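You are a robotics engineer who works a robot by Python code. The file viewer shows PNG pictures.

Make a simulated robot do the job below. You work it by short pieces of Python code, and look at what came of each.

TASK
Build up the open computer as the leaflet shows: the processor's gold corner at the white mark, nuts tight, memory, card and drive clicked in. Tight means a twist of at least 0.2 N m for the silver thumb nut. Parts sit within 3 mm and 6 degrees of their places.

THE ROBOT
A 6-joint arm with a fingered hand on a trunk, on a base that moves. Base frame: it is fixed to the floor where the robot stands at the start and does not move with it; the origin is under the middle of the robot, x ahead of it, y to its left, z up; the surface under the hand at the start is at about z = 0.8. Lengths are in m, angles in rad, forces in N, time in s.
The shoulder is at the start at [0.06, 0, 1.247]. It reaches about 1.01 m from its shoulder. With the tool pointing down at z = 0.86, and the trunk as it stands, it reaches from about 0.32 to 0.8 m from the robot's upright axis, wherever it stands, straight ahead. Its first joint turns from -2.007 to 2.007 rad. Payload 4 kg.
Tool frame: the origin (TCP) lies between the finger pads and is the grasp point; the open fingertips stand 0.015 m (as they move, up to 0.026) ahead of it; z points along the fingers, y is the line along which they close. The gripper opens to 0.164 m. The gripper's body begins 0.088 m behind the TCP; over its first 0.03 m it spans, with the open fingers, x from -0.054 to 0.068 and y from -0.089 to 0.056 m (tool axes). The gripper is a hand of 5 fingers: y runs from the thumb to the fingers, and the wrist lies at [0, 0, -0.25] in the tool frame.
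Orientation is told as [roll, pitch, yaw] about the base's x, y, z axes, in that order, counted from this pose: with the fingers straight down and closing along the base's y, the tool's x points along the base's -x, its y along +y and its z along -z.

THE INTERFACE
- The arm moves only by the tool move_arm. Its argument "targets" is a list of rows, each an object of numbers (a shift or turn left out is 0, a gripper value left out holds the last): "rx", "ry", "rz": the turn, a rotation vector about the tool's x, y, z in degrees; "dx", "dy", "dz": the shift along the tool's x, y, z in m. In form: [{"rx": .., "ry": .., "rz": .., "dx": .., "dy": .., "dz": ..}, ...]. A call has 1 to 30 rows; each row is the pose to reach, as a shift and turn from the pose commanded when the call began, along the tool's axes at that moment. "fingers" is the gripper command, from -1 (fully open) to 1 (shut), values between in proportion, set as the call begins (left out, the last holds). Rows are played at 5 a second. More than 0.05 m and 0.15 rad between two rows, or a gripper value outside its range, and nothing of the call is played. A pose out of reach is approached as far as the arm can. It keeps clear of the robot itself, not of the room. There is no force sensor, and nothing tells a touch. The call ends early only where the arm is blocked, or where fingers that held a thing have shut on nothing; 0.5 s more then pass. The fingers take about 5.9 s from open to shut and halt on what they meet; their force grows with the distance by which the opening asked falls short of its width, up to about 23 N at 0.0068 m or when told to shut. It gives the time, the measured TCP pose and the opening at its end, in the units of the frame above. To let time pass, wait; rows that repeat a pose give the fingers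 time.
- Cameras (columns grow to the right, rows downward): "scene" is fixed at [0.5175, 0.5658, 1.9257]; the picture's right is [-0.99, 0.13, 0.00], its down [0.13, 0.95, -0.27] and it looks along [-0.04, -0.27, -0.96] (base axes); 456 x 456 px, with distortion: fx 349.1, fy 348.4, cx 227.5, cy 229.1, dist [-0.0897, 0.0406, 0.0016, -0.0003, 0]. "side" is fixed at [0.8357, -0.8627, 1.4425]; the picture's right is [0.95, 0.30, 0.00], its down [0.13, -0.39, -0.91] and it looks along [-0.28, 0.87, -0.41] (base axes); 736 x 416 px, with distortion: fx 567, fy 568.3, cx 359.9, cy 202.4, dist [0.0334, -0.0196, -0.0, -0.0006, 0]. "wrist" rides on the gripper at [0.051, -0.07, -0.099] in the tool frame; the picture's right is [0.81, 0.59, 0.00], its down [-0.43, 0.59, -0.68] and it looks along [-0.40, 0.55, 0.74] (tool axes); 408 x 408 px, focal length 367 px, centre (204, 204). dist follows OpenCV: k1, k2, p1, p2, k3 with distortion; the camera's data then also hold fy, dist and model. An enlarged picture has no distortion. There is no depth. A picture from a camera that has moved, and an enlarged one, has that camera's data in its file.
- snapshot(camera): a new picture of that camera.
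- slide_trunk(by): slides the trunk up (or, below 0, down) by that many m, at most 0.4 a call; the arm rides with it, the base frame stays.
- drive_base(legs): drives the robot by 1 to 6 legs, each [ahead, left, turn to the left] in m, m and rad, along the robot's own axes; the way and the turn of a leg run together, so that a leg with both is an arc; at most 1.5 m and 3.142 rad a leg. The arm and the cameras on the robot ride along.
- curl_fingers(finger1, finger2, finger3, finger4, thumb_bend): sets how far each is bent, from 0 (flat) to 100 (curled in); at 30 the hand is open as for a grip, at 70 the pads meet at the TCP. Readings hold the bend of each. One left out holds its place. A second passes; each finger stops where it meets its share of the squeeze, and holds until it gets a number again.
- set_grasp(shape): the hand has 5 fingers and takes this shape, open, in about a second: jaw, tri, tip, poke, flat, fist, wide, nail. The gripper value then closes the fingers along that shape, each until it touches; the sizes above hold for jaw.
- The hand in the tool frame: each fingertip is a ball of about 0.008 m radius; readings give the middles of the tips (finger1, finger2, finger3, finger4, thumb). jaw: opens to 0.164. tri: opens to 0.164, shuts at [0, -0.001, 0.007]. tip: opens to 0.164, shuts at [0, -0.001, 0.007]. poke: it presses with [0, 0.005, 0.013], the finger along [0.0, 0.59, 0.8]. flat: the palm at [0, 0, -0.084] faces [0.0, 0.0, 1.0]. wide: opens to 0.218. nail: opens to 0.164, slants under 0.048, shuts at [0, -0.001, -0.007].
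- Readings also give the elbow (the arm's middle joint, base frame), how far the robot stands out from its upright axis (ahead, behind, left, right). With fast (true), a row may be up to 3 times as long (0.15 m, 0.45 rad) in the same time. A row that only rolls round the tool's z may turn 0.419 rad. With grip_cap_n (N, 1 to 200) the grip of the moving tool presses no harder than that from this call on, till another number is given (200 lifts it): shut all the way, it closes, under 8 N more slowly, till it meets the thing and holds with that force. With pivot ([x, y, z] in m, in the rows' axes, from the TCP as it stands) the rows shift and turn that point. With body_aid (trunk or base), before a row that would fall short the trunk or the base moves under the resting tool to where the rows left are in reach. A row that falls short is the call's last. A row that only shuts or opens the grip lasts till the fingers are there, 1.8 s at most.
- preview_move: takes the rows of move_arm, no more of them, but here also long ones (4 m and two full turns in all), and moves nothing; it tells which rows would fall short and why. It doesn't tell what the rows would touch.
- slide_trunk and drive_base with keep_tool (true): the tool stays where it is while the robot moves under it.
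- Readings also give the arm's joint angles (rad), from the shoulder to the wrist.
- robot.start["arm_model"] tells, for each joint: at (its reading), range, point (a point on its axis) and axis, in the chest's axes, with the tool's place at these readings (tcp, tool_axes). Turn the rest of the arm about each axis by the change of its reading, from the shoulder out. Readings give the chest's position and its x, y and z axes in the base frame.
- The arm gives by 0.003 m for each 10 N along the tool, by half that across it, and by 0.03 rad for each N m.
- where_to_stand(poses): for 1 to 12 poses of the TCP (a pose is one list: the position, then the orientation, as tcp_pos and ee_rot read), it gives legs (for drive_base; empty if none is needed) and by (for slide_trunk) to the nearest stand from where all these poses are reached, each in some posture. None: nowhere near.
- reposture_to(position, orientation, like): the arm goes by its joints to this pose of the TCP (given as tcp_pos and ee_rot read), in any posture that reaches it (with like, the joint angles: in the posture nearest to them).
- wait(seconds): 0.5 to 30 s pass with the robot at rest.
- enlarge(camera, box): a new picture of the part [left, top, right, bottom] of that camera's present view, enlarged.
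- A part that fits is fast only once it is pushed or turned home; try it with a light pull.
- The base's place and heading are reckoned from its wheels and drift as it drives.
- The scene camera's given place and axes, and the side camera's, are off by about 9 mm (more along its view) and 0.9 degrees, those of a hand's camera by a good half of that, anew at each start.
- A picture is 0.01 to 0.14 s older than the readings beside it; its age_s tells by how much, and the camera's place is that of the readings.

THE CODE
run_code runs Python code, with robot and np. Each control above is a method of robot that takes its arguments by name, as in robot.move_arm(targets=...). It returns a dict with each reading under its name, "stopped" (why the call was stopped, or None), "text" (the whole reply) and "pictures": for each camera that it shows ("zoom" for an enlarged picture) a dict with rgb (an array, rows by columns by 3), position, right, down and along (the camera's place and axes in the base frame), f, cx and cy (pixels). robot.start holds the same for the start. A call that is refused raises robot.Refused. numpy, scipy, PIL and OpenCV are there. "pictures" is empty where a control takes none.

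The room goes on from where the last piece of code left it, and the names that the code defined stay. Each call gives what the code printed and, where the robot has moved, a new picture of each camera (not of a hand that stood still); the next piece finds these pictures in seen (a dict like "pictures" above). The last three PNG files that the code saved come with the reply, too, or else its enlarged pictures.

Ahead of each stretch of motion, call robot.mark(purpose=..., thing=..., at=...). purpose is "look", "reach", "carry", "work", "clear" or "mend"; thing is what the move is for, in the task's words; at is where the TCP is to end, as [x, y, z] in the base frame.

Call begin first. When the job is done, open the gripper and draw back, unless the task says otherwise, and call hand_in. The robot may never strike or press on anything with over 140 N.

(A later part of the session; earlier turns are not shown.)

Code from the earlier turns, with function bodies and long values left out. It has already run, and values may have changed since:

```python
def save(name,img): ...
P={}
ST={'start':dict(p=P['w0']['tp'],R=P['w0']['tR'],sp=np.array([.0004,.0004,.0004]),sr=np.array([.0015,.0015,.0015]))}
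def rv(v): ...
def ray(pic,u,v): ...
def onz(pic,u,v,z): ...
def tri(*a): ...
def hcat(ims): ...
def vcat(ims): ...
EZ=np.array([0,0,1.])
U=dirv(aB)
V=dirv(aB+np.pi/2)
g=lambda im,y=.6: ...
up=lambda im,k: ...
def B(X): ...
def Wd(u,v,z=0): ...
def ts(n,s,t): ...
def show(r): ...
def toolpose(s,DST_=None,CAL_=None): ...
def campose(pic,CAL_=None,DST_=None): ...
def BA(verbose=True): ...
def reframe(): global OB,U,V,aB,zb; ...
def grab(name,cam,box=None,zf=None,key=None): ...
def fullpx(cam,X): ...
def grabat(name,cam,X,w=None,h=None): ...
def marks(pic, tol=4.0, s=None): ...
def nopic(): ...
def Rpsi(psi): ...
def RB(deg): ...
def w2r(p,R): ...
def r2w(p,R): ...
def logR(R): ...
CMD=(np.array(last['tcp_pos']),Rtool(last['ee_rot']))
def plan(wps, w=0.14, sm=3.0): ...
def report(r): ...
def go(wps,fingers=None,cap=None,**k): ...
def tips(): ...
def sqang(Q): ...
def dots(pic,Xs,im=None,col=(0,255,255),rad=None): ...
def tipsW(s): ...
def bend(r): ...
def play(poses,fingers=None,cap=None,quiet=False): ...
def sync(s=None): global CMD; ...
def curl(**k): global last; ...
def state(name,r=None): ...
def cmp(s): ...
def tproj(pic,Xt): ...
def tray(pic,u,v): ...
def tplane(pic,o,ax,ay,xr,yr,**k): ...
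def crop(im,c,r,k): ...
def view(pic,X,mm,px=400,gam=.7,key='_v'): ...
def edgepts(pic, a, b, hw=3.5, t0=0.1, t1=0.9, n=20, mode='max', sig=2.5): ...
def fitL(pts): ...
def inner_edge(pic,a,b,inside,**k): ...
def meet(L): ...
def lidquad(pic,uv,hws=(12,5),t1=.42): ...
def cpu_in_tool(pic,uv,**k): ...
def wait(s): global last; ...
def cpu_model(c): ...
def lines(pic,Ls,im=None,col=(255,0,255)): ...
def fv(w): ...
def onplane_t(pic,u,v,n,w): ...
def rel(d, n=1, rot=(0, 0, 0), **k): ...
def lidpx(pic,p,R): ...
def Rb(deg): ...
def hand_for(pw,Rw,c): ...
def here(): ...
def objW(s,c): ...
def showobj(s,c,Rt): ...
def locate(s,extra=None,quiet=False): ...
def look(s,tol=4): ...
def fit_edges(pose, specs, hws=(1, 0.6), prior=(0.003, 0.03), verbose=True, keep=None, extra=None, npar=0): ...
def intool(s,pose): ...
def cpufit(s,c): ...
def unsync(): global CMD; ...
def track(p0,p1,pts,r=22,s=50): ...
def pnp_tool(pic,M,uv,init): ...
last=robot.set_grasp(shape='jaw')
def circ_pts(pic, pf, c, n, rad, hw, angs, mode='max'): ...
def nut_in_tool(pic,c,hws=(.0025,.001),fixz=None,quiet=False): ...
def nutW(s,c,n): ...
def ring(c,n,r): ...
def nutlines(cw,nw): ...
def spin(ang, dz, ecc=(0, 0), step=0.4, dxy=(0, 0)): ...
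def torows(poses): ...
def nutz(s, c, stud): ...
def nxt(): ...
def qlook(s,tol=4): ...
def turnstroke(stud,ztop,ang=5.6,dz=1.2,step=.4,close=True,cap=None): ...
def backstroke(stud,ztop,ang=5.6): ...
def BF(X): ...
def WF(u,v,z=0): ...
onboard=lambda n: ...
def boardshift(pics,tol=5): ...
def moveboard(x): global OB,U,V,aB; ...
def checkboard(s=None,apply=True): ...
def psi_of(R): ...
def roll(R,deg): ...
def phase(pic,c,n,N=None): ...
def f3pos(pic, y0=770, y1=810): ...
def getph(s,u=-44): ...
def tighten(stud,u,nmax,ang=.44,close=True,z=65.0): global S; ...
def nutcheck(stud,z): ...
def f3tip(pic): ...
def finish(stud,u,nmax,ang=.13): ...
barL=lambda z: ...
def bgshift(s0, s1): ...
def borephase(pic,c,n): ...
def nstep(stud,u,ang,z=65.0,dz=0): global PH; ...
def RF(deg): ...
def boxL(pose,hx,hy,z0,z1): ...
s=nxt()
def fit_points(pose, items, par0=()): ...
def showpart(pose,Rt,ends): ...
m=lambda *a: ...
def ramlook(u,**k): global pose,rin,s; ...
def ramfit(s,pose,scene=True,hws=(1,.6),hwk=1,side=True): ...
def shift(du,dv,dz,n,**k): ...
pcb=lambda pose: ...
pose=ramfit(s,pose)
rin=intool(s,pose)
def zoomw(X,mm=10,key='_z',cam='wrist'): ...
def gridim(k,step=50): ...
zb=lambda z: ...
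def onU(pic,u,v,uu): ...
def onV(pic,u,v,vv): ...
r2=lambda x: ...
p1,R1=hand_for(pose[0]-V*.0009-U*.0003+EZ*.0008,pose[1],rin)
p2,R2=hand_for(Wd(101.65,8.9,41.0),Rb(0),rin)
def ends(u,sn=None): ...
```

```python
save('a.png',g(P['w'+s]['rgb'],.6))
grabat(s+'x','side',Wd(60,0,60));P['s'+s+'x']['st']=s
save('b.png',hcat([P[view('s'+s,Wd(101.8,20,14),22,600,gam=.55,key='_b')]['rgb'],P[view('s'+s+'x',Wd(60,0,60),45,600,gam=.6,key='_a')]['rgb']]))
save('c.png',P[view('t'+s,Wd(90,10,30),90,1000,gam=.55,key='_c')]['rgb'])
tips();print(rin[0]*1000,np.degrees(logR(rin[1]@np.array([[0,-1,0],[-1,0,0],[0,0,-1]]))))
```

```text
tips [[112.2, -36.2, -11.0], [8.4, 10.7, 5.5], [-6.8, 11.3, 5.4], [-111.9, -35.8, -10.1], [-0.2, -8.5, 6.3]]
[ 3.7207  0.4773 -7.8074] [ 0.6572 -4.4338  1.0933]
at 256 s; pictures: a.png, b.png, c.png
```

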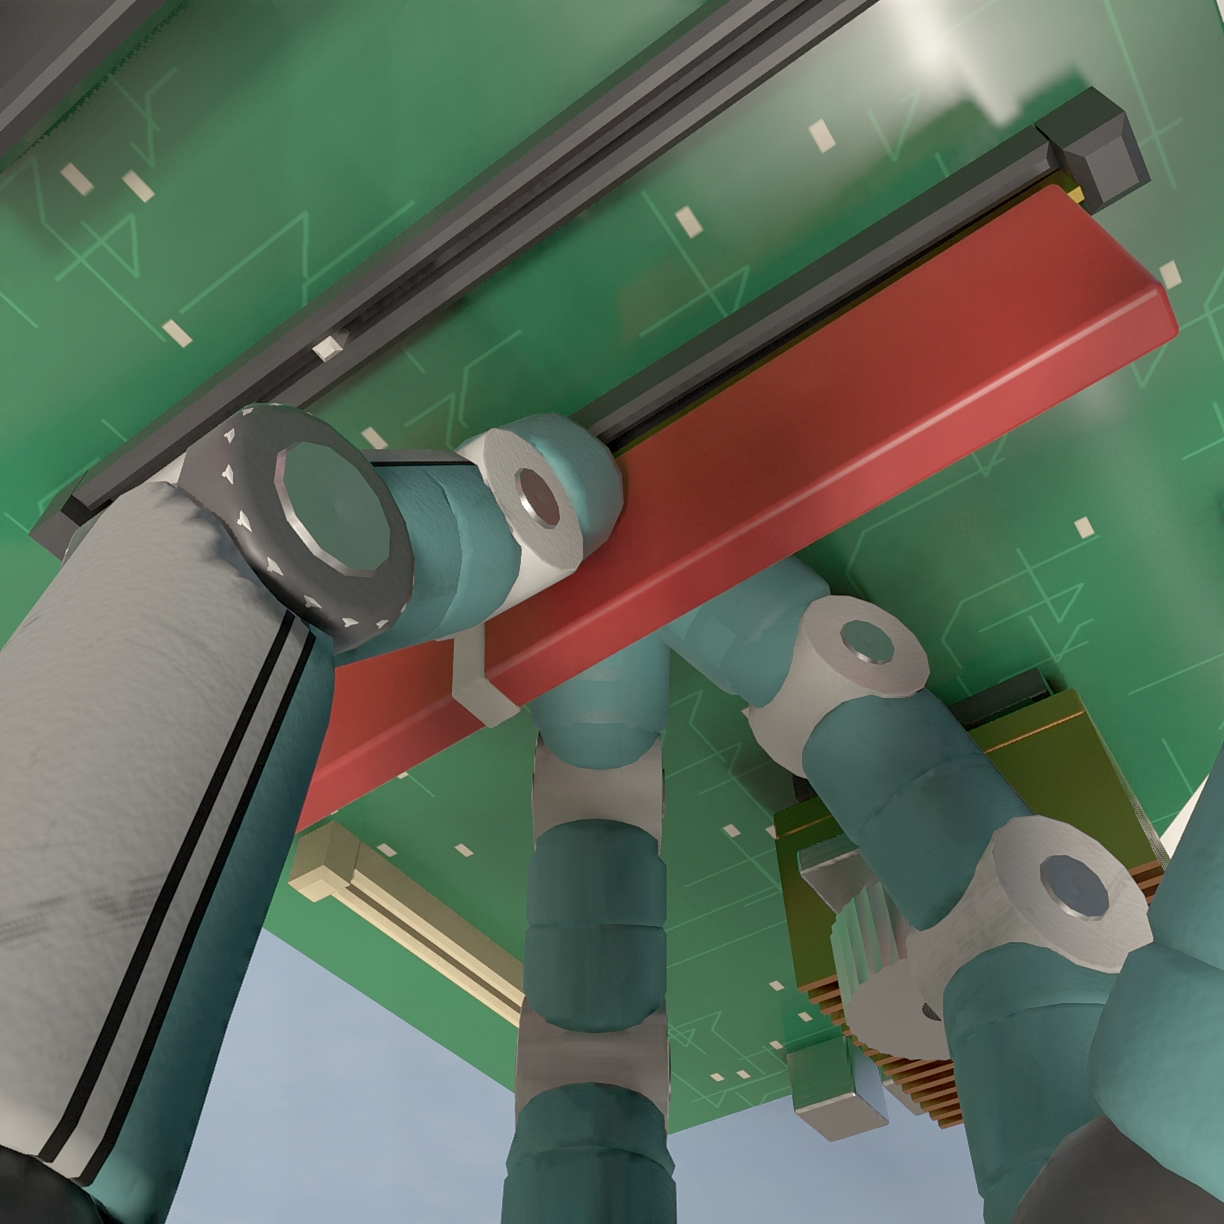

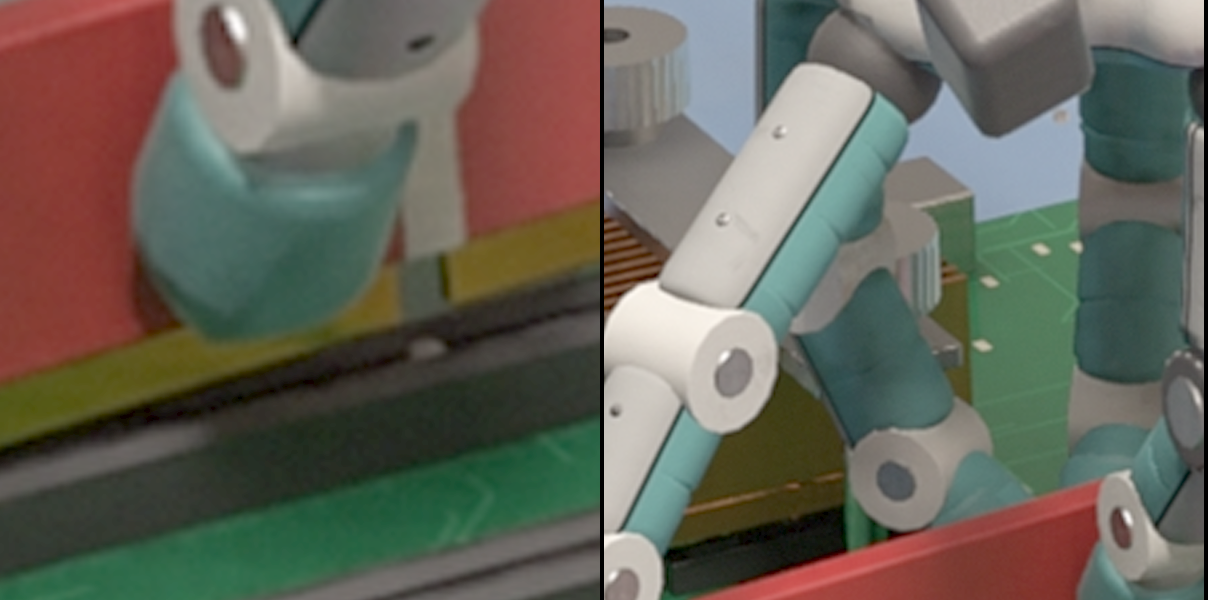

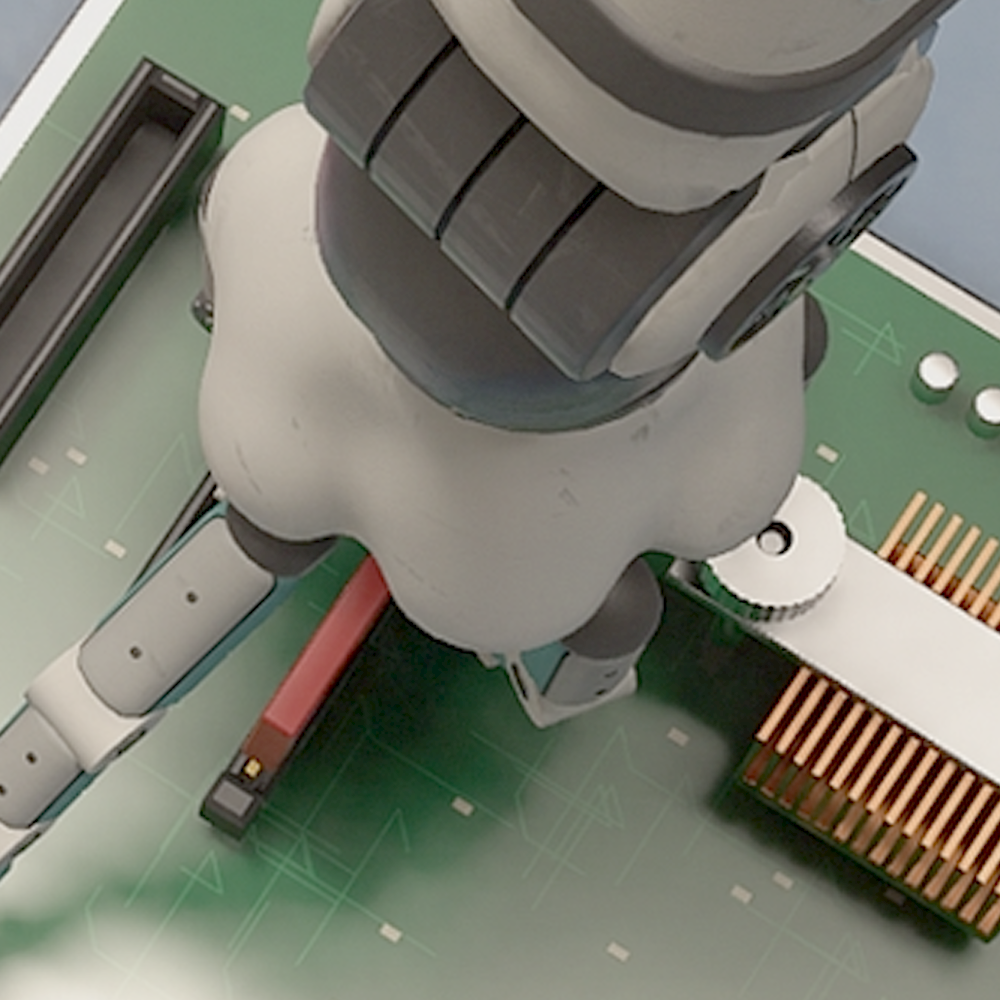

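```python
robot.mark(purpose='mend',thing='memory stick',at=[float(x) for x in CMD[0]])
curl(finger2=71,finger3=71,thumb_bend=71)
ramlook(101.8);pose=ramfit(s,pose);rin=intool(s,pose);ends(101.8)
```

```text
t 257.4 stop None | B [101.3  11.5  34.4] psi -179.22 | meas-cmd [ 0.2 -0.3 -0.1] [-0.5 -1.1 -0.2] | w 0.1019 bend [0.0, 66.0, 66.0, 6.0, 70.0] q6 -1.82 trunk 0.215
tips [[112.2, -36.2, -11.0], [6.6, 11.7, 8.2], [-7.2, 10.1, 8.9], [-111.9, -35.8, -10.1], [0.4, -6.1, 7.3]]
105 true B [100.85  11.7   34.84] psi -179.19 tilt [ 39.5 -40.1] | true-TC [ 0.14 -2.29  2.12] [ 3.5 -0.8 -3.7]
edge res mm [('w105', -0.0), ('w105', -0.01), ('w105', 0.04), ('w105', -0.08), ('w105', 0.03), ('w105', 0.03), ('w105', -0.08), ('s105', 0.02), ('s105', 0.35), ('s105', 0.09), ('s105', -0.14), ('s105', -0.06), ('s105', -0.13)]
top B [97.84  8.01 41.57] rot U,V,Z deg [ 3.06 -7.83 -0.11] ends [[102.38, -55.17, 5.95], [102.16, 74.65, 12.89]]
moved in hand [0.2  2.32 1.12] [ 4.95 -0.84  0.18]
edge res mm [('w105', -0.02), ('w105', -0.01), ('w105', -0.02), ('w105', -0.01), ('w105', 0.03), ('w105', 0.05), ('w105', -0.07), ('s105', -0.01), ('s105', 0.25), ('s105', 0.08), ('s105', -0.03), ('s105', -0.05), ('s105', -0.17)]
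top B [97.73  7.99 41.58] rot U,V,Z deg [ 3.17 -7.93 -0.04] ends [[102.43, -55.12, 5.86], [102.01, 74.68, 13.03]]
at 257 s; pictures: scene, wrist, side, b.png, c.png
```

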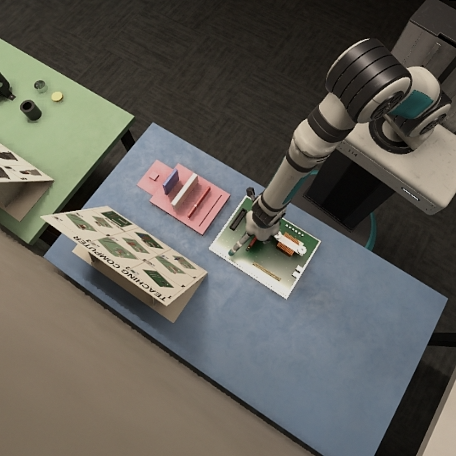

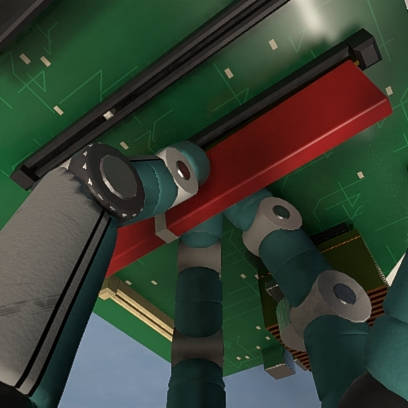

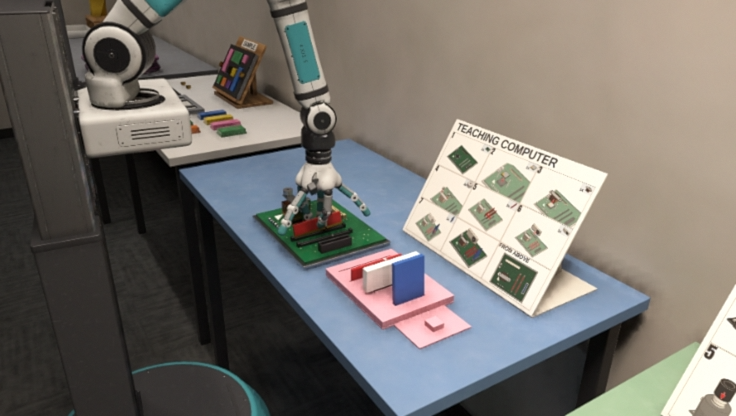

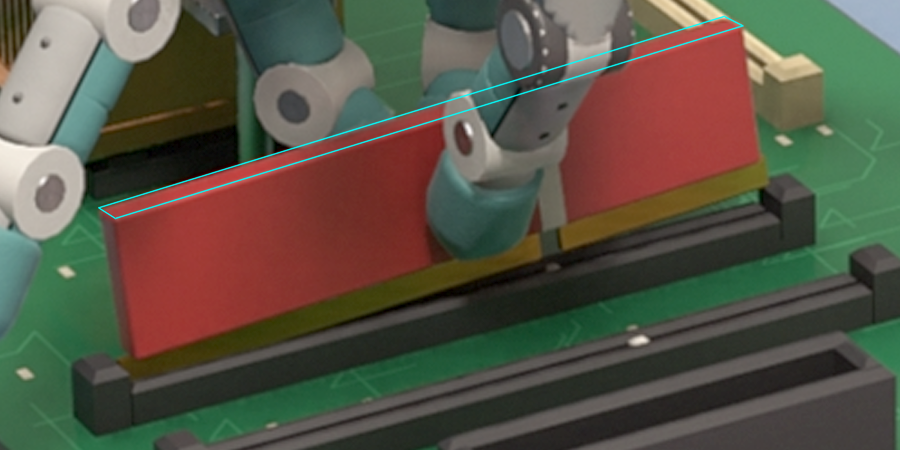

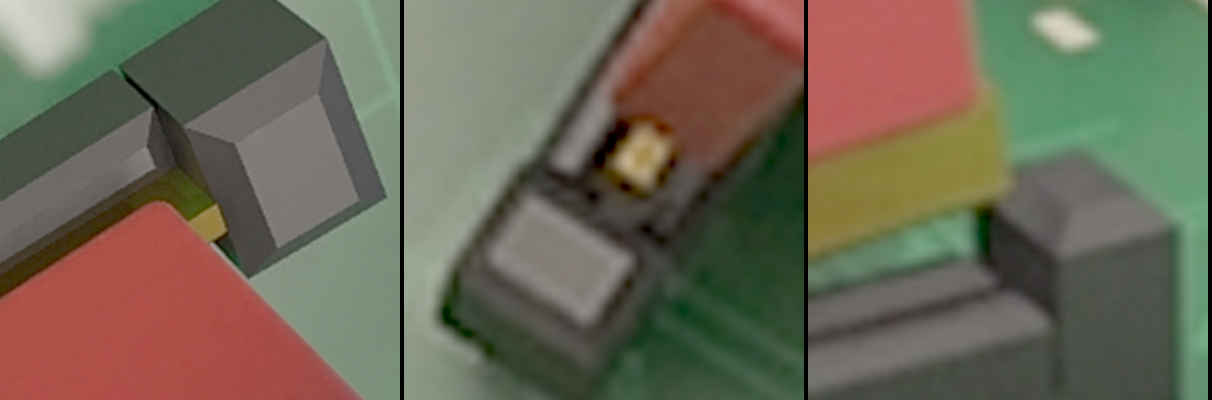

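```python
p,R=here();d=(2.2*U-2.4*V)/1000
robot.mark(purpose='work',thing='memory stick',at=[float(x) for x in w2r(p+d-EZ*.002,R)[0]])
go([(p+d+EZ*.0008,R,.001),(p+d-EZ*.002,R,.001)],sm=1.5)
pose=(Wd(101.8,8.5,39),rv(U*np.radians(1))@Rb(0))
s=nxt();qlook(s);grabat(s,'side',Wd(101.8,10,25));grabat(s,'scene',Wd(101.8,10,25));ends(101.8);tips()
save('b.png',lines(view('s'+s,Wd(101.8,10,22),80,900),boxL(pose,3.5,62.5,0,-26)[:1],col=(0,255,255))[230:680])
```

```text
t 259.0 stop None | B [102.9  10.2  33.6] psi -179.18 | meas-cmd [-0.2  0.9  0.8] [3.7 1.1 0.4] | w 0.1018 bend [0.0, 66.0, 66.0, 6.0, 70.0] q6 -1.829 trunk 0.215
106 true B [103.01  11.16  33.31] psi -179.13 tilt [ 39.4 -35.7] | true-TC [ 0.08 -0.43  2.58] [ 7.9 -0.6 -2.4]
tips [[112.2, -36.2, -11.0], [5.8, 12.7, 8.8], [-6.8, 11.7, 10.2], [-111.9, -35.8, -10.1], [0.4, -5.4, 7.4]]
at 259 s; pictures: scene, wrist, side, c.png, b.png
```

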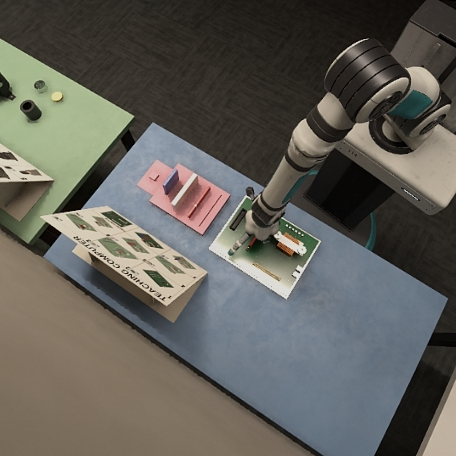

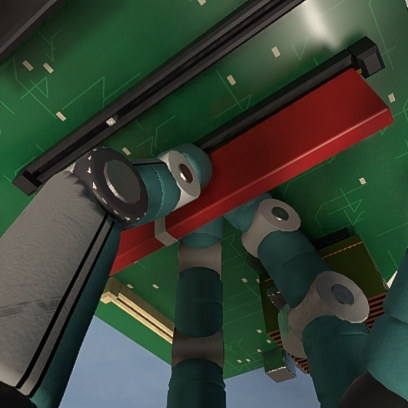

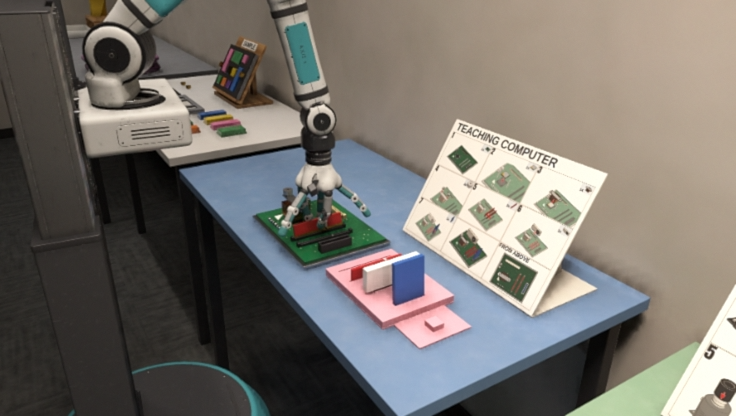

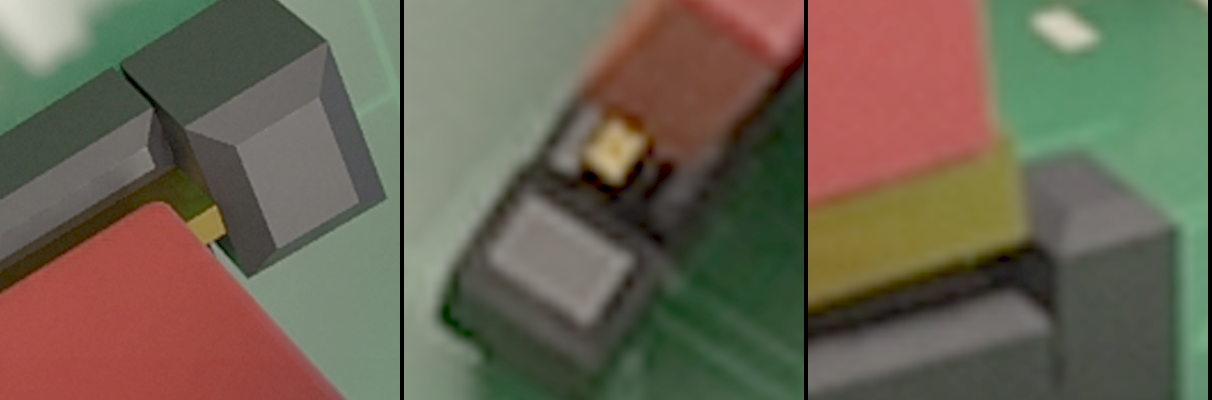

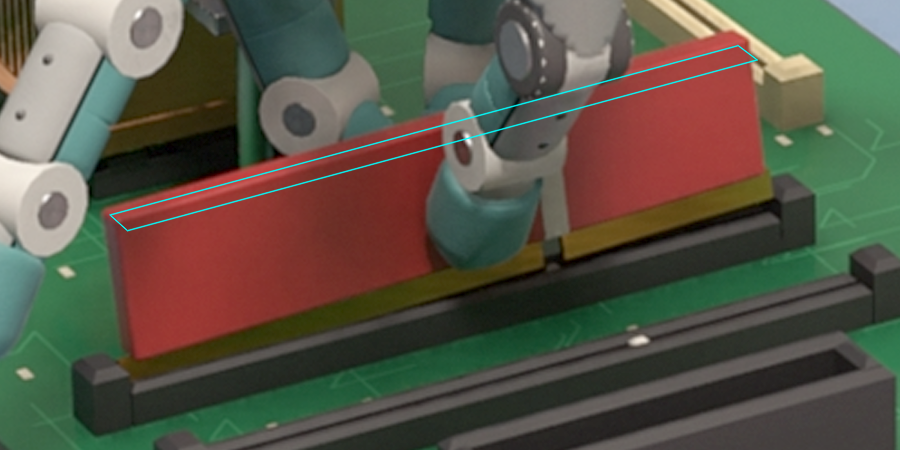

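```python
def Rs(u,v,z): return rv((U*u+V*v+EZ*z)*np.pi/180)@Rb(0)
pose=ramfit(s,(Wd(98.7,8.3,40.3),Rs(2.2,-7.5,-.3)));pose=ramfit(s,pose);old=rin;rin=intool(s,pose)
print('moved in hand',np.round((rin[0]-old[0])*1000,2),np.round(np.degrees(logR(rin[1]@old[1].T)),2))
print(rin[0]*1000,np.degrees(logR(rin[1]@np.array([[0,-1,0],[-1,0,0],[0,0,-1]]))))
checkboard(apply=False)
save('a.png',g(P['w'+s]['rgb'],.6)[50:900,300:])
```

```text
edge res mm [('w106', -0.02), ('w106', -0.0), ('w106', -0.01), ('w106', -0.0), ('w106', 0.03), ('w106', 0.04), ('w106', -0.08), ('s106', -0.04), ('s106', 0.17), ('s106', 0.09), ('s106', -0.02), ('s106', -0.02), ('s106', -0.15)]
top B [98.77  8.41 40.62] rot U,V,Z deg [ 2.36 -7.2  -0.67] ends [[102.26, -55.21, 5.69], [103.44, 74.67, 11.12]]
edge res mm [('w106', -0.02), ('w106', -0.0), ('w106', -0.01), ('w106', -0.0), ('w106', 0.03), ('w106', 0.04), ('w106', -0.08), ('s106', -0.04), ('s106', 0.16), ('s106', 0.08), ('s106', -0.02), ('s106', -0.01), ('s106', -0.14)]
top B [98.77  8.41 40.62] rot U,V,Z deg [ 2.37 -7.2  -0.67] ends [[102.26, -55.21, 5.68], [103.44, 74.67, 11.13]]
moved in hand [-0.99  1.09 -0.67] [-0.79  1.02  0.68]
[ 2.9499  3.9925 -7.3703] [ 4.9571 -4.3601  1.679 ]
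['tb', 'sb'] 42 shift U,V mm, turn mrad [-0.01 -0.01  0.04] inl 0.96
board since start [-1.61 -1.29] -0.21
at 259 s; pictures: a.png
```

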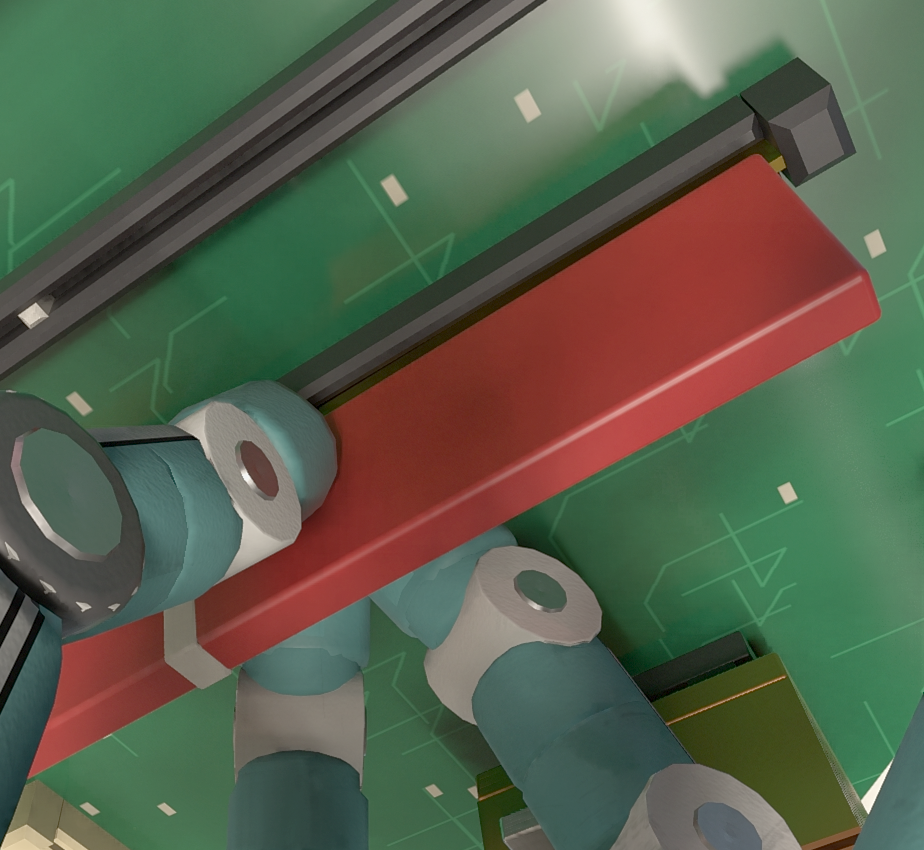

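```python
p2,R2=hand_for(Wd(101.8,10.2,38.6),Rb(0),rin)
p3,R3=hand_for(Wd(101.8,10.2,37.6),Rb(0),rin)
print(B(p2),B(p3))
robot.mark(purpose='work',thing='memory stick',at=[float(x) for x in w2r(p3,R3)[0]])
go([(p2,R2,.001),(p3,R3,.001)],sm=1.5,w=.025)
def rl(u):
    global s,pose,rin
    s=nxt();qlook(s);grabat(s,'side',Wd(u,10,25));grabat(s,'scene',Wd(u,10,25));ends(u);tips();old=rin
    import io,contextlib
    with contextlib.redirect_stdout(io.StringIO()): pose=ramfit(s,objW(s,rin),hwk=2.2,hws=(1,.6,.4))
    pose=ramfit(s,pose);rin=intool(s,pose)
    print('moved in hand',np.round((rin[0]-old[0])*1000,2),np.round(np.degrees(logR(rin[1]@old[1].T)),2))
    save('b.png',lines(view('s'+s,Wd(u,10,22),80,900),boxL(pose,3.5,62.5,0,-26)[:1],col=(0,255,255))[230:680])
rl(101.8)
```

```text
[105.052   12.6748  30.7093] [105.052   12.6748  29.7093]
t 261.1 stop None | B [105.7  10.8  29.4] psi -178.50 | meas-cmd [ 0.7 -1.9 -0.3] [-7.5  6.8  0.7] | w 0.1006 bend [0.0, 68.0, 68.0, 6.0, 67.0] q6 -2.206 trunk 0.215
107 true B [105.35  11.82  29.81] psi -178.55 tilt [-92.3 -84.1] | true-TC [ 0.39 -1.26  2.69] [ 0.9  6.5 -2.5]
tips [[112.2, -36.2, -11.0], [5.5, 8.8, 8.9], [-6.6, 7.6, 7.8], [-111.9, -35.8, -10.1], [0.1, -12.2, 5.0]]
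edge res mm [('w107', -0.05), ('w107', -0.02), ('w107', -0.01), ('w107', -0.03), ('w107', 0.05), ('w107', 0.04), ('w107', -0.11), ('s107', 0.23), ('s107', 0.24), ('s107', 0.17), ('s107', 0.14), ('s107', -0.12), ('s107', -0.01)]
top B [106.89   8.78  39.66] rot U,V,Z deg [ 1.74  7.06 -0.91] ends [[101.75, -55.17, 5.52], [104.05, 74.76, 9.32]]
moved in hand [ 0.93 -4.51 -2.29] [-6.63 -2.38  0.17]
at 261 s; pictures: scene, wrist, side, c.png, b.png
```

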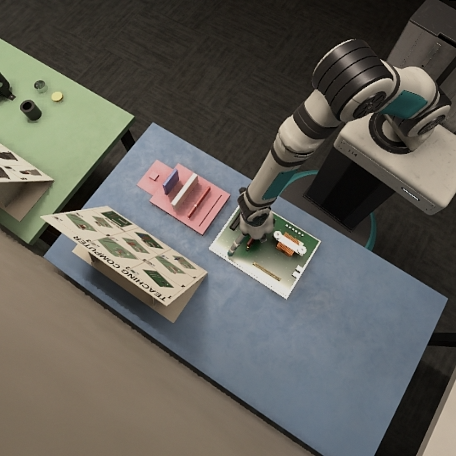

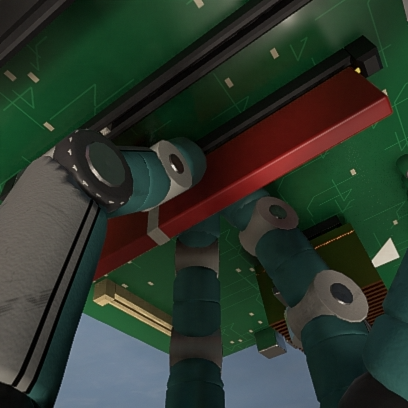

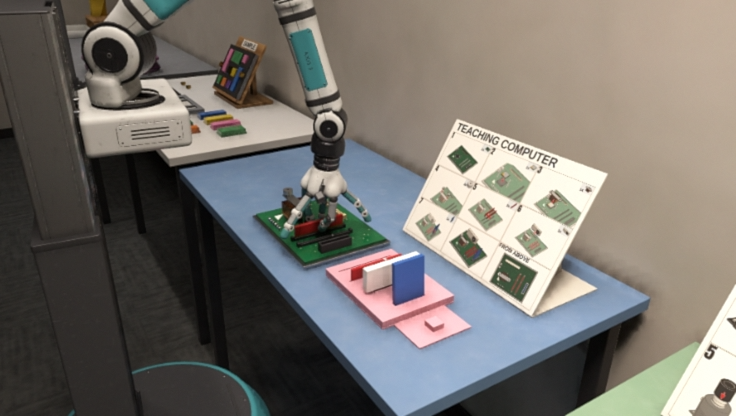

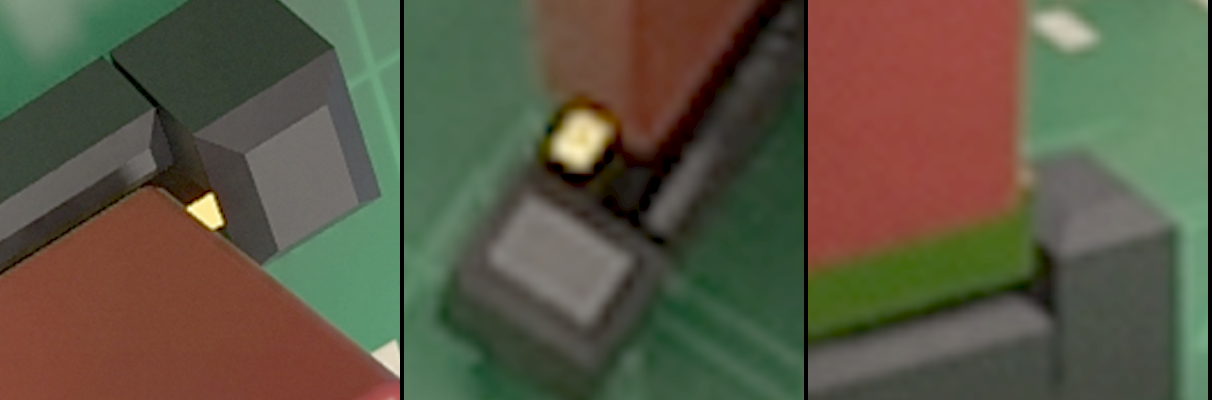

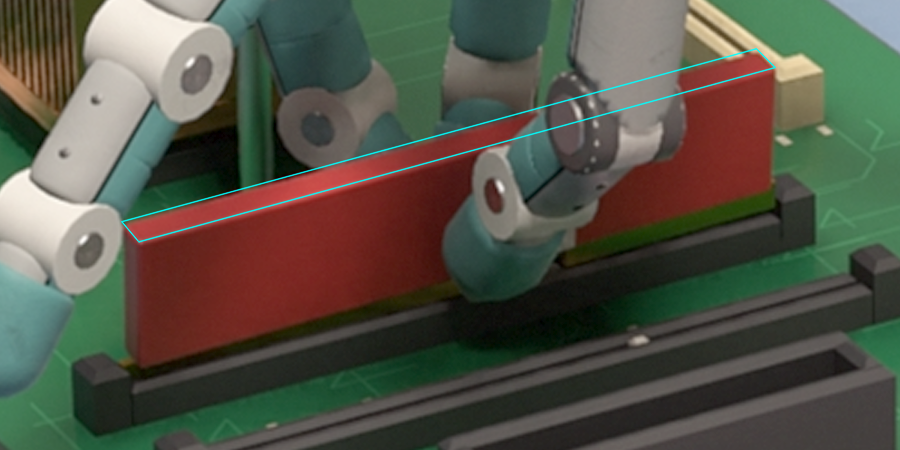

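```python
ims=[g(P['w'+k]['rgb'],.6)[350:950,300:950] for k in ('104','105','106','107')]
save('a.png',vcat([hcat(ims[:2]),hcat(ims[2:])]))
print(last['text'])
```

```text
clock: 261.1
tcp_pos: [0.3695, 0.2605, 0.8441]
ee_rot: [0.095, 0.082, 0.902]
grip_width: 0.1006
shape: fingers
bend: [0.0, 68.0, 68.0, 6.0, 67.0]
fingertips: [[0.1122, -0.0362, -0.011], [0.0055, 0.0088, 0.0089], [-0.0066, 0.0076, 0.0078], [-0.1119, -0.0358, -0.0101], [0.0001, -0.0122, 0.005]]
joint angles: [0.394, 0.777, 0.0, 2.091, 0.103, 0.394, -2.206]
elbow: [0.2625, 0.208, 1.4713]
joints allow a turn about the tool's z of: [5.236, -0.698]
trunk travel left (down, up): [-0.775, 0.215]
robot x, y, heading: [-0.038, 0.0704, 0.755]
stands out: [0.555, 0.348, 0.308, 0.308]
chest position: [-0.0373, 0.0741, 1.2462]
chest axes: [[0.73, 0.6835, -0.0013], [-0.6835, 0.73, -0.0005], [0.0006, 0.0012, 1.0]]
at 261 s; pictures: a.png
```

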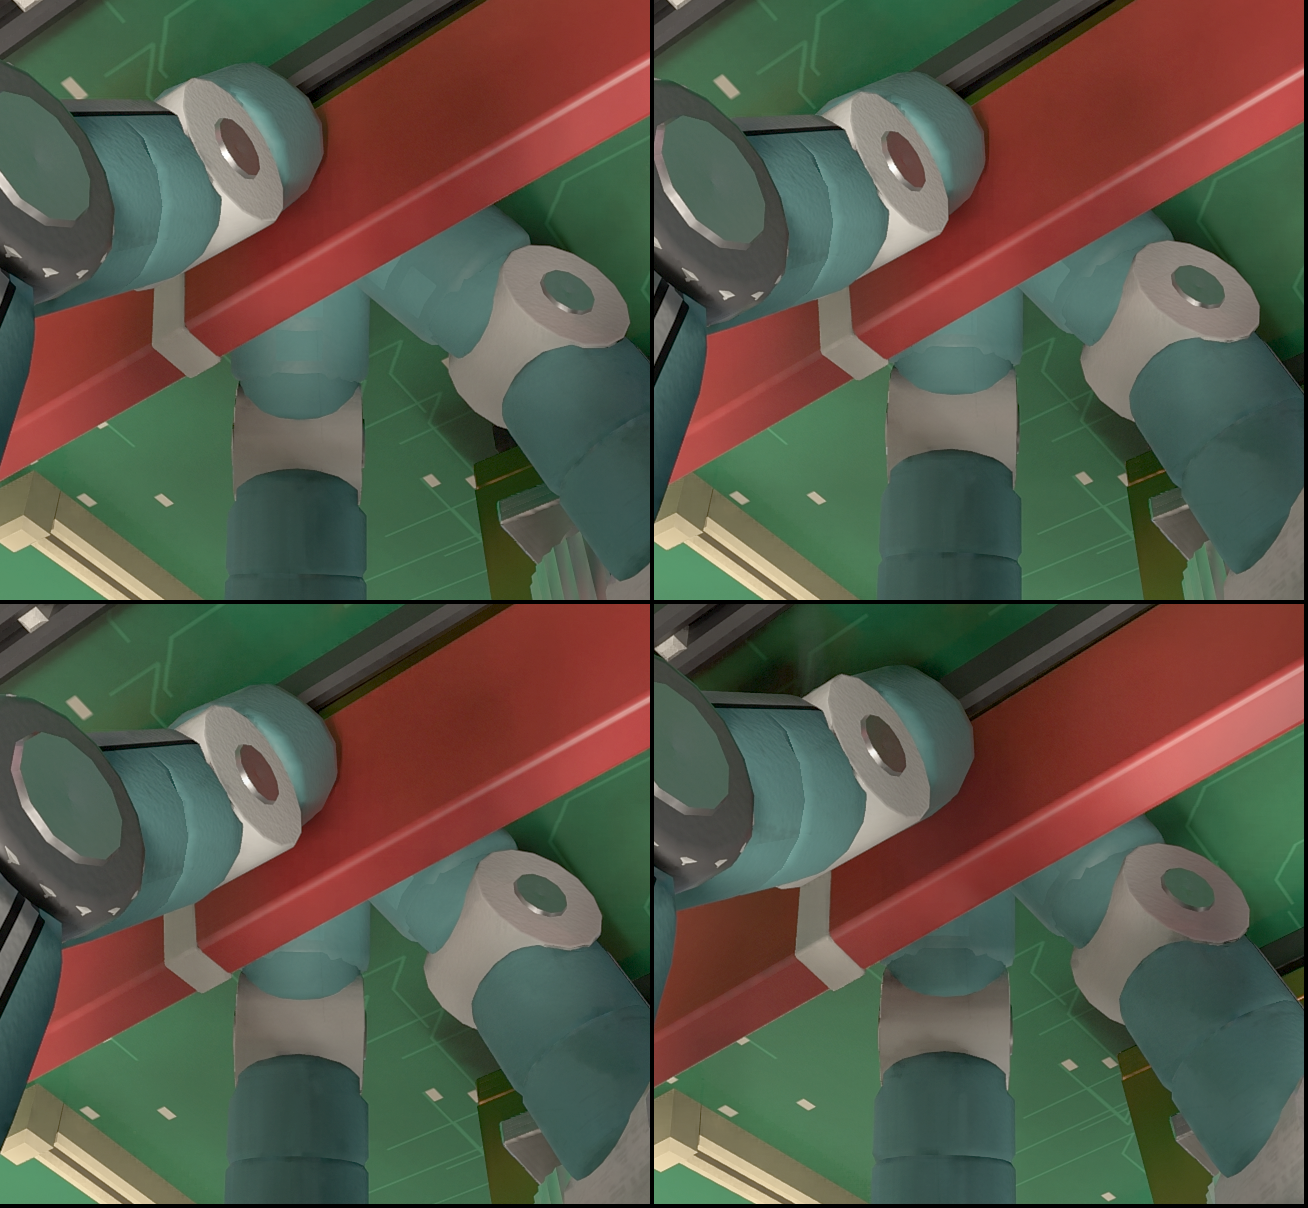

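```python
r_=(rin[0]+m(0,.7,0),rin[1])
p2,R2=hand_for(Wd(101.8,8.9,41.6),Rs(1.4,0,0.15),r_)
p,R=here();print(B(p),B(p2))
robot.mark(purpose='mend',thing='memory stick',at=[float(x) for x in w2r(p2,R2)[0]])
go([(p+EZ*.0016,R,.001),(p2,R2,.001)],sm=1.5,w=.025)
rl(101.8)
```

```text
[105.3534  11.8209  29.8065] [102.1422  11.8971  31.6304]
t 262.9 stop None | B [102.1  12.   28.9] psi -177.79 | meas-cmd [-0.1  0.1 -2.7] [ 2.8 -1.3 -3.4] | w 0.1017 bend [0.0, 66.0, 66.0, 6.0, 69.0] q6 -1.843 trunk 0.215
108 true B [102.73  11.4   29.21] psi -177.69 tilt [ 27.2 -88.4] | true-TC [ 1.   -1.74  0.29] [ 2.8 11.3 -4.2]
tips [[112.2, -36.2, -11.0], [5.6, 13.1, 9.4], [-7.6, 12.4, 9.2], [-111.9, -35.8, -10.1], [-0.3, -6.0, 4.9]]
edge res mm [('w108', 0.1), ('w108', -0.02), ('w108', 0.06), ('w108', -0.15), ('w108', -0.07), ('w108', 0.05), ('w108', 0.06), ('s108', 0.13), ('s108', 0.39), ('s108', -0.46), ('s108', -0.41), ('s108', 0.09), ('s108', 0.16)]
top B [103.66   8.01  39.19] rot U,V,Z deg [ 2.34  6.01 -0.67] ends [[99.37, -55.59, 4.28], [101.16, 74.29, 9.51]]
moved in hand [ 0.42 -0.51  0.05] [-5.74 -1.04  0.15]
at 263 s; pictures: scene, wrist, side, c.png, b.png
```

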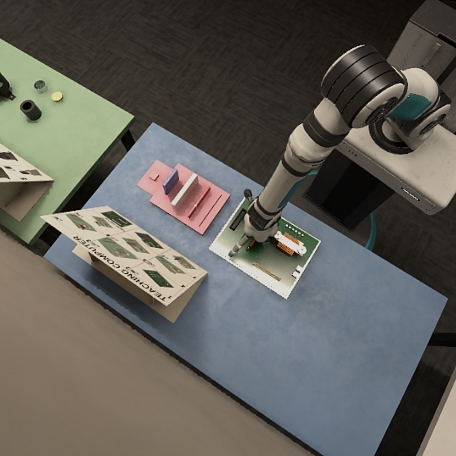

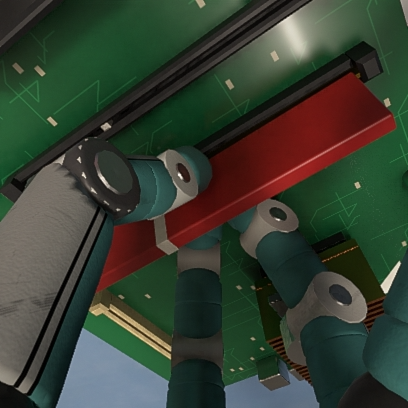

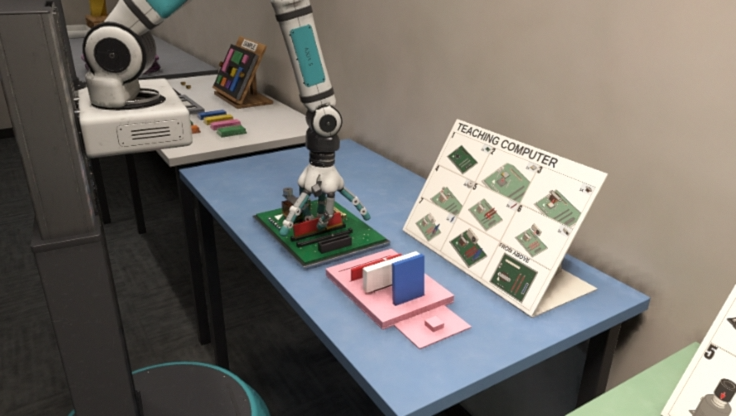

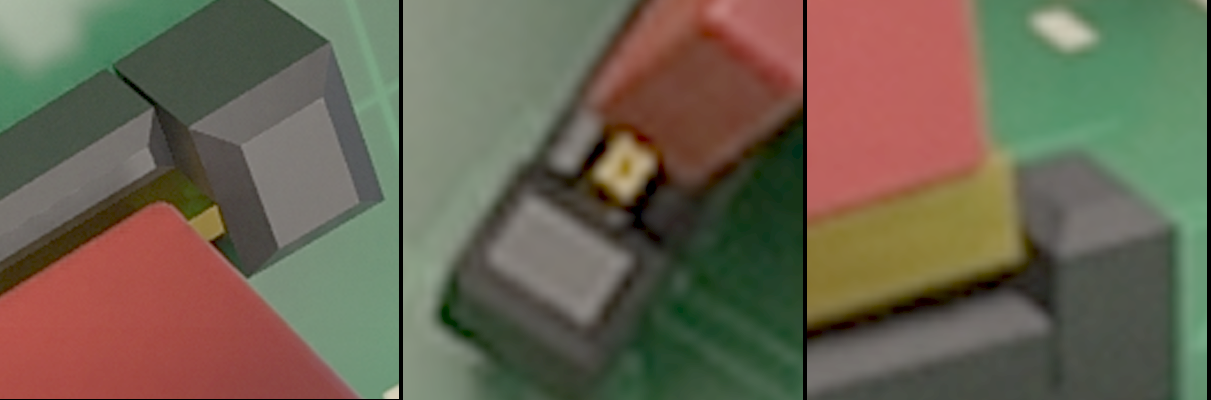

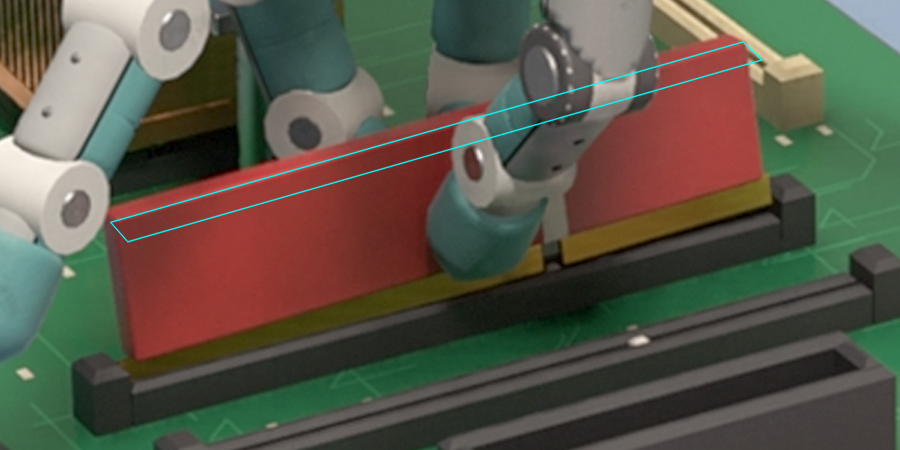

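```python
def stick_from(un,zn,uf,zf,lean,v=9.73):
    a,b=Wd(un,v-65,zn),Wd(uf,v+65,zf);y=(b-a)/np.linalg.norm(b-a);x=np.cross(y,EZ);x/=np.linalg.norm(x);R=rv(y*np.radians(lean))@np.stack([x,y,np.cross(x,y)],1)
    return (a+b)/2+R[:,2]*.0325,R
pose=ramfit(s,stick_from(102.3,5.6,102.9,10,-9));pose=ramfit(s,pose);pose=ramfit(s,pose);rin=intool(s,pose)
print(rin[0]*1000,np.degrees(logR(rin[1]@np.array([[0,-1,0],[-1,0,0],[0,0,-1]]))))
save('b.png',lines(view('s'+s,Wd(101.8,10,22),80,900),boxL(pose,3.5,62.5,0,-26)[:1],col=(0,255,255))[230:680])
save('a.png',g(P['w'+s]['rgb'],.6))
```

```text
edge res mm [('w108', -0.01), ('w108', 0.0), ('w108', -0.0), ('w108', -0.01), ('w108', 0.01), ('w108', 0.06), ('w108', -0.08), ('s108', -0.04), ('s108', 0.07), ('s108', 0.05), ('s108', -0.06), ('s108', -0.0), ('s108', -0.11)]
top B [97.44  8.72 39.64] rot U,V,Z deg [ 1.87 -9.21 -0.39] ends [[102.37, -55.2, 5.43], [102.92, 74.73, 9.72]]
edge res mm [('w108', -0.01), ('w108', 0.0), ('w108', -0.0), ('w108', -0.01), ('w108', 0.01), ('w108', 0.06), ('w108', -0.08), ('s108', -0.04), ('s108', 0.08), ('s108', 0.06), ('s108', -0.06), ('s108', 0.0), ('s108', -0.11)]
top B [97.44  8.73 39.63] rot U,V,Z deg [ 1.87 -9.21 -0.39] ends [[102.38, -55.2, 5.43], [102.92, 74.73, 9.71]]
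edge res mm [('w108', -0.01), ('w108', 0.01), ('w108', -0.01), ('w108', -0.01), ('w108', 0.02), ('w108', 0.06), ('w108', -0.08), ('s108', -0.03), ('s108', 0.26), ('s108', 0.06), ('s108', -0.09), ('s108', 0.01), ('s108', -0.12)]
top B [97.43  8.74 39.62] rot U,V,Z deg [ 1.84 -9.21 -0.37] ends [[102.39, -55.21, 5.45], [102.89, 74.72, 9.67]]
[  3.3804   5.1503 -10.2752] [ 7.7662 -6.7371  3.0394]
at 263 s; pictures: b.png, a.png
```

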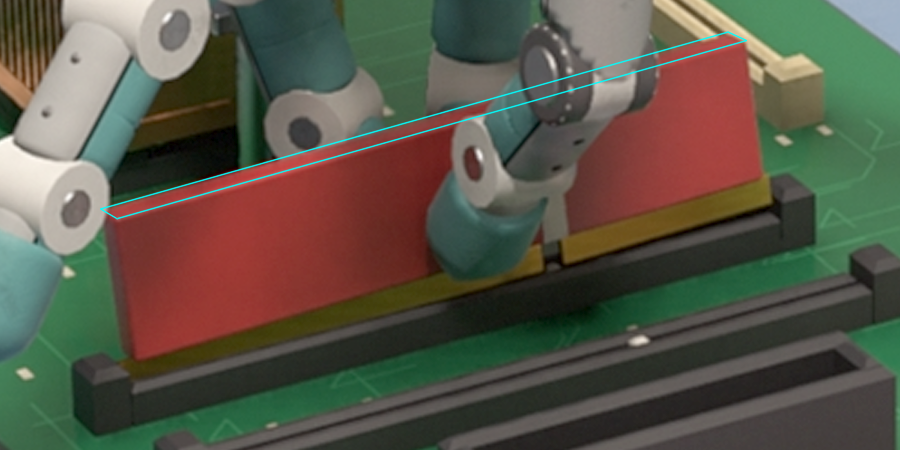

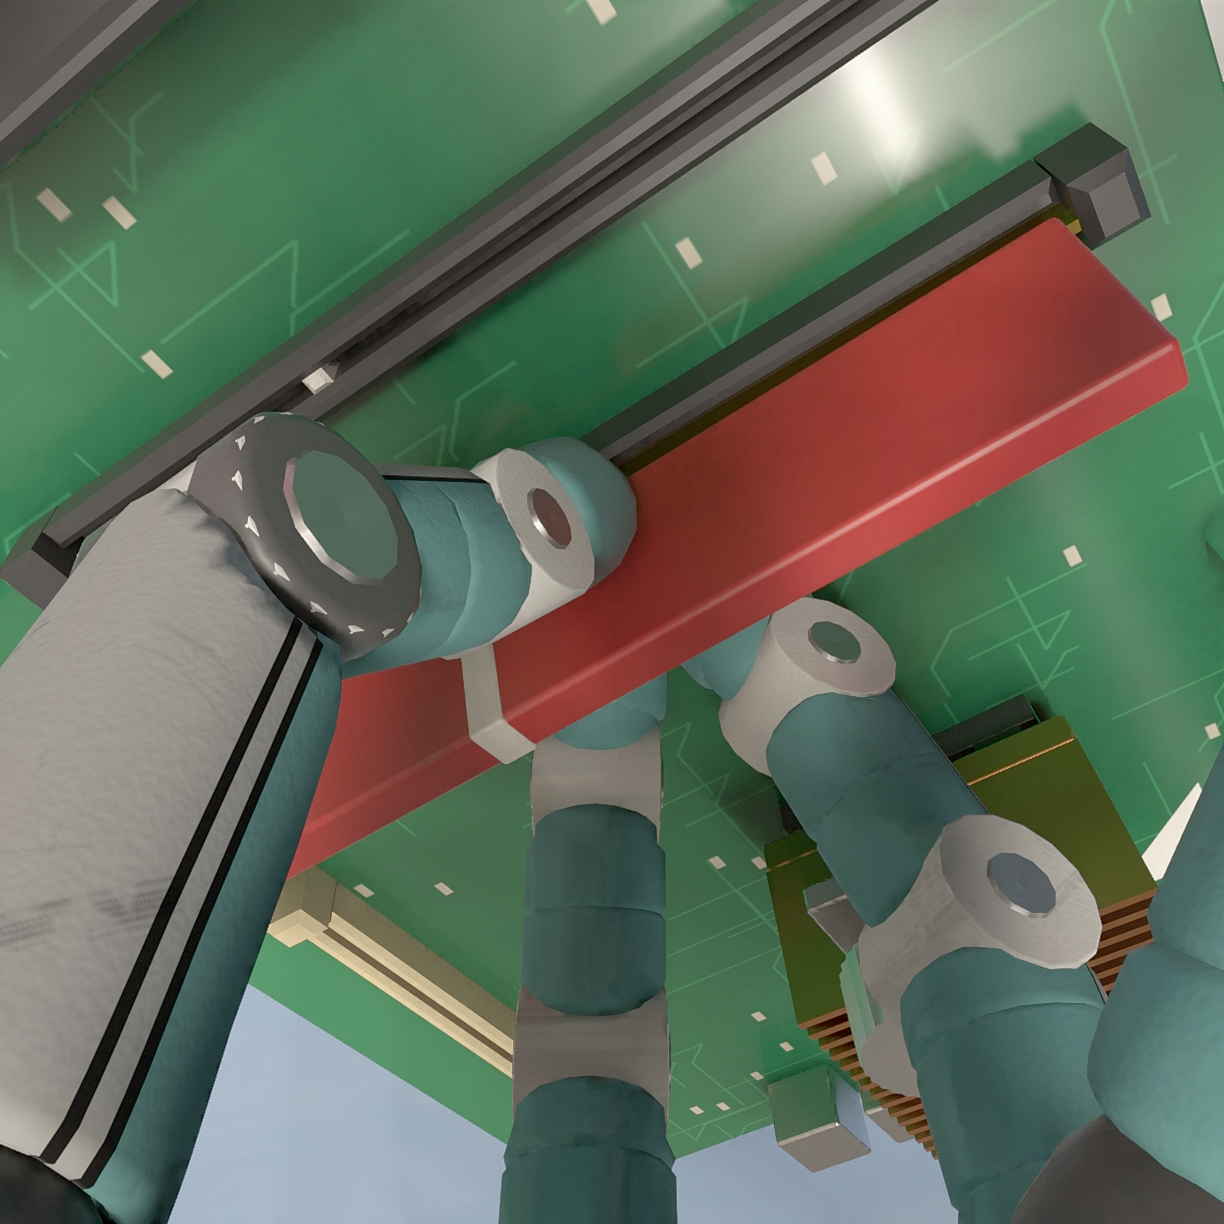

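```python
p2,R2=Wd(101.9,21,41),RB(180)
robot.mark(purpose='mend',thing='memory stick',at=[float(x) for x in w2r(p2,R2)[0]])
curl(finger1=54,finger4=54,finger2=66,finger3=66,thumb_bend=67.6)
go([(p2,R2,.003)],sm=2,w=.025)
s=nxt();qlook(s);grabat(s,'side',Wd(101.8,10,25));grabat(s,'scene',Wd(101.8,10,25));ends(101.8);tips()
save('b.png',lines(view('s'+s,Wd(101.8,10,22),80,900),boxL(pose,3.5,62.5,0,-26)[:1],col=(0,255,255))[200:680])
save('a.png',lines('w'+s,boxL(pose,3.5,62.5,0,-26)[:1],im=g(P['w'+s]['rgb'],.6)))
```

```text
t 264.2 stop None | B [103.1  11.4  29.8] psi -177.73 | meas-cmd [0.3 0.  0.6] [ 1.9 -7.1 -0.6] | w 0.0594 bend [36.0, 66.0, 66.0, 36.0, 67.0] q6 -1.841 trunk 0.215
tips [[72.5, -23.5, 8.8], [9.7, 14.4, 7.2], [-10.0, 14.1, 7.4], [-73.1, -21.6, 9.9], [0.1, -13.1, 5.4]]
t 266.0 stop None | B [100.9  20.3  41.1] psi -179.89 | meas-cmd [-1.  -0.7  0.1] [ -2.8 -15.1   1.9] | w 0.024 bend [54.0, 66.0, 66.0, 54.0, 67.0] q6 -1.977 trunk 0.215
109 true B [101.43  20.08  40.31] psi -179.75 tilt [13.9 -2.8] | true-TC [ 0.71 -2.7  -0.36] [ 0.2 -2.6  0.2]
tips [[38.9, -12.6, 7.5], [10.2, 14.4, 6.2], [-9.6, 13.8, 6.7], [-39.4, -12.4, 7.5], [0.0, -13.6, 6.2]]
at 266 s; pictures: scene, wrist, side, c.png, b.png, a.png
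```

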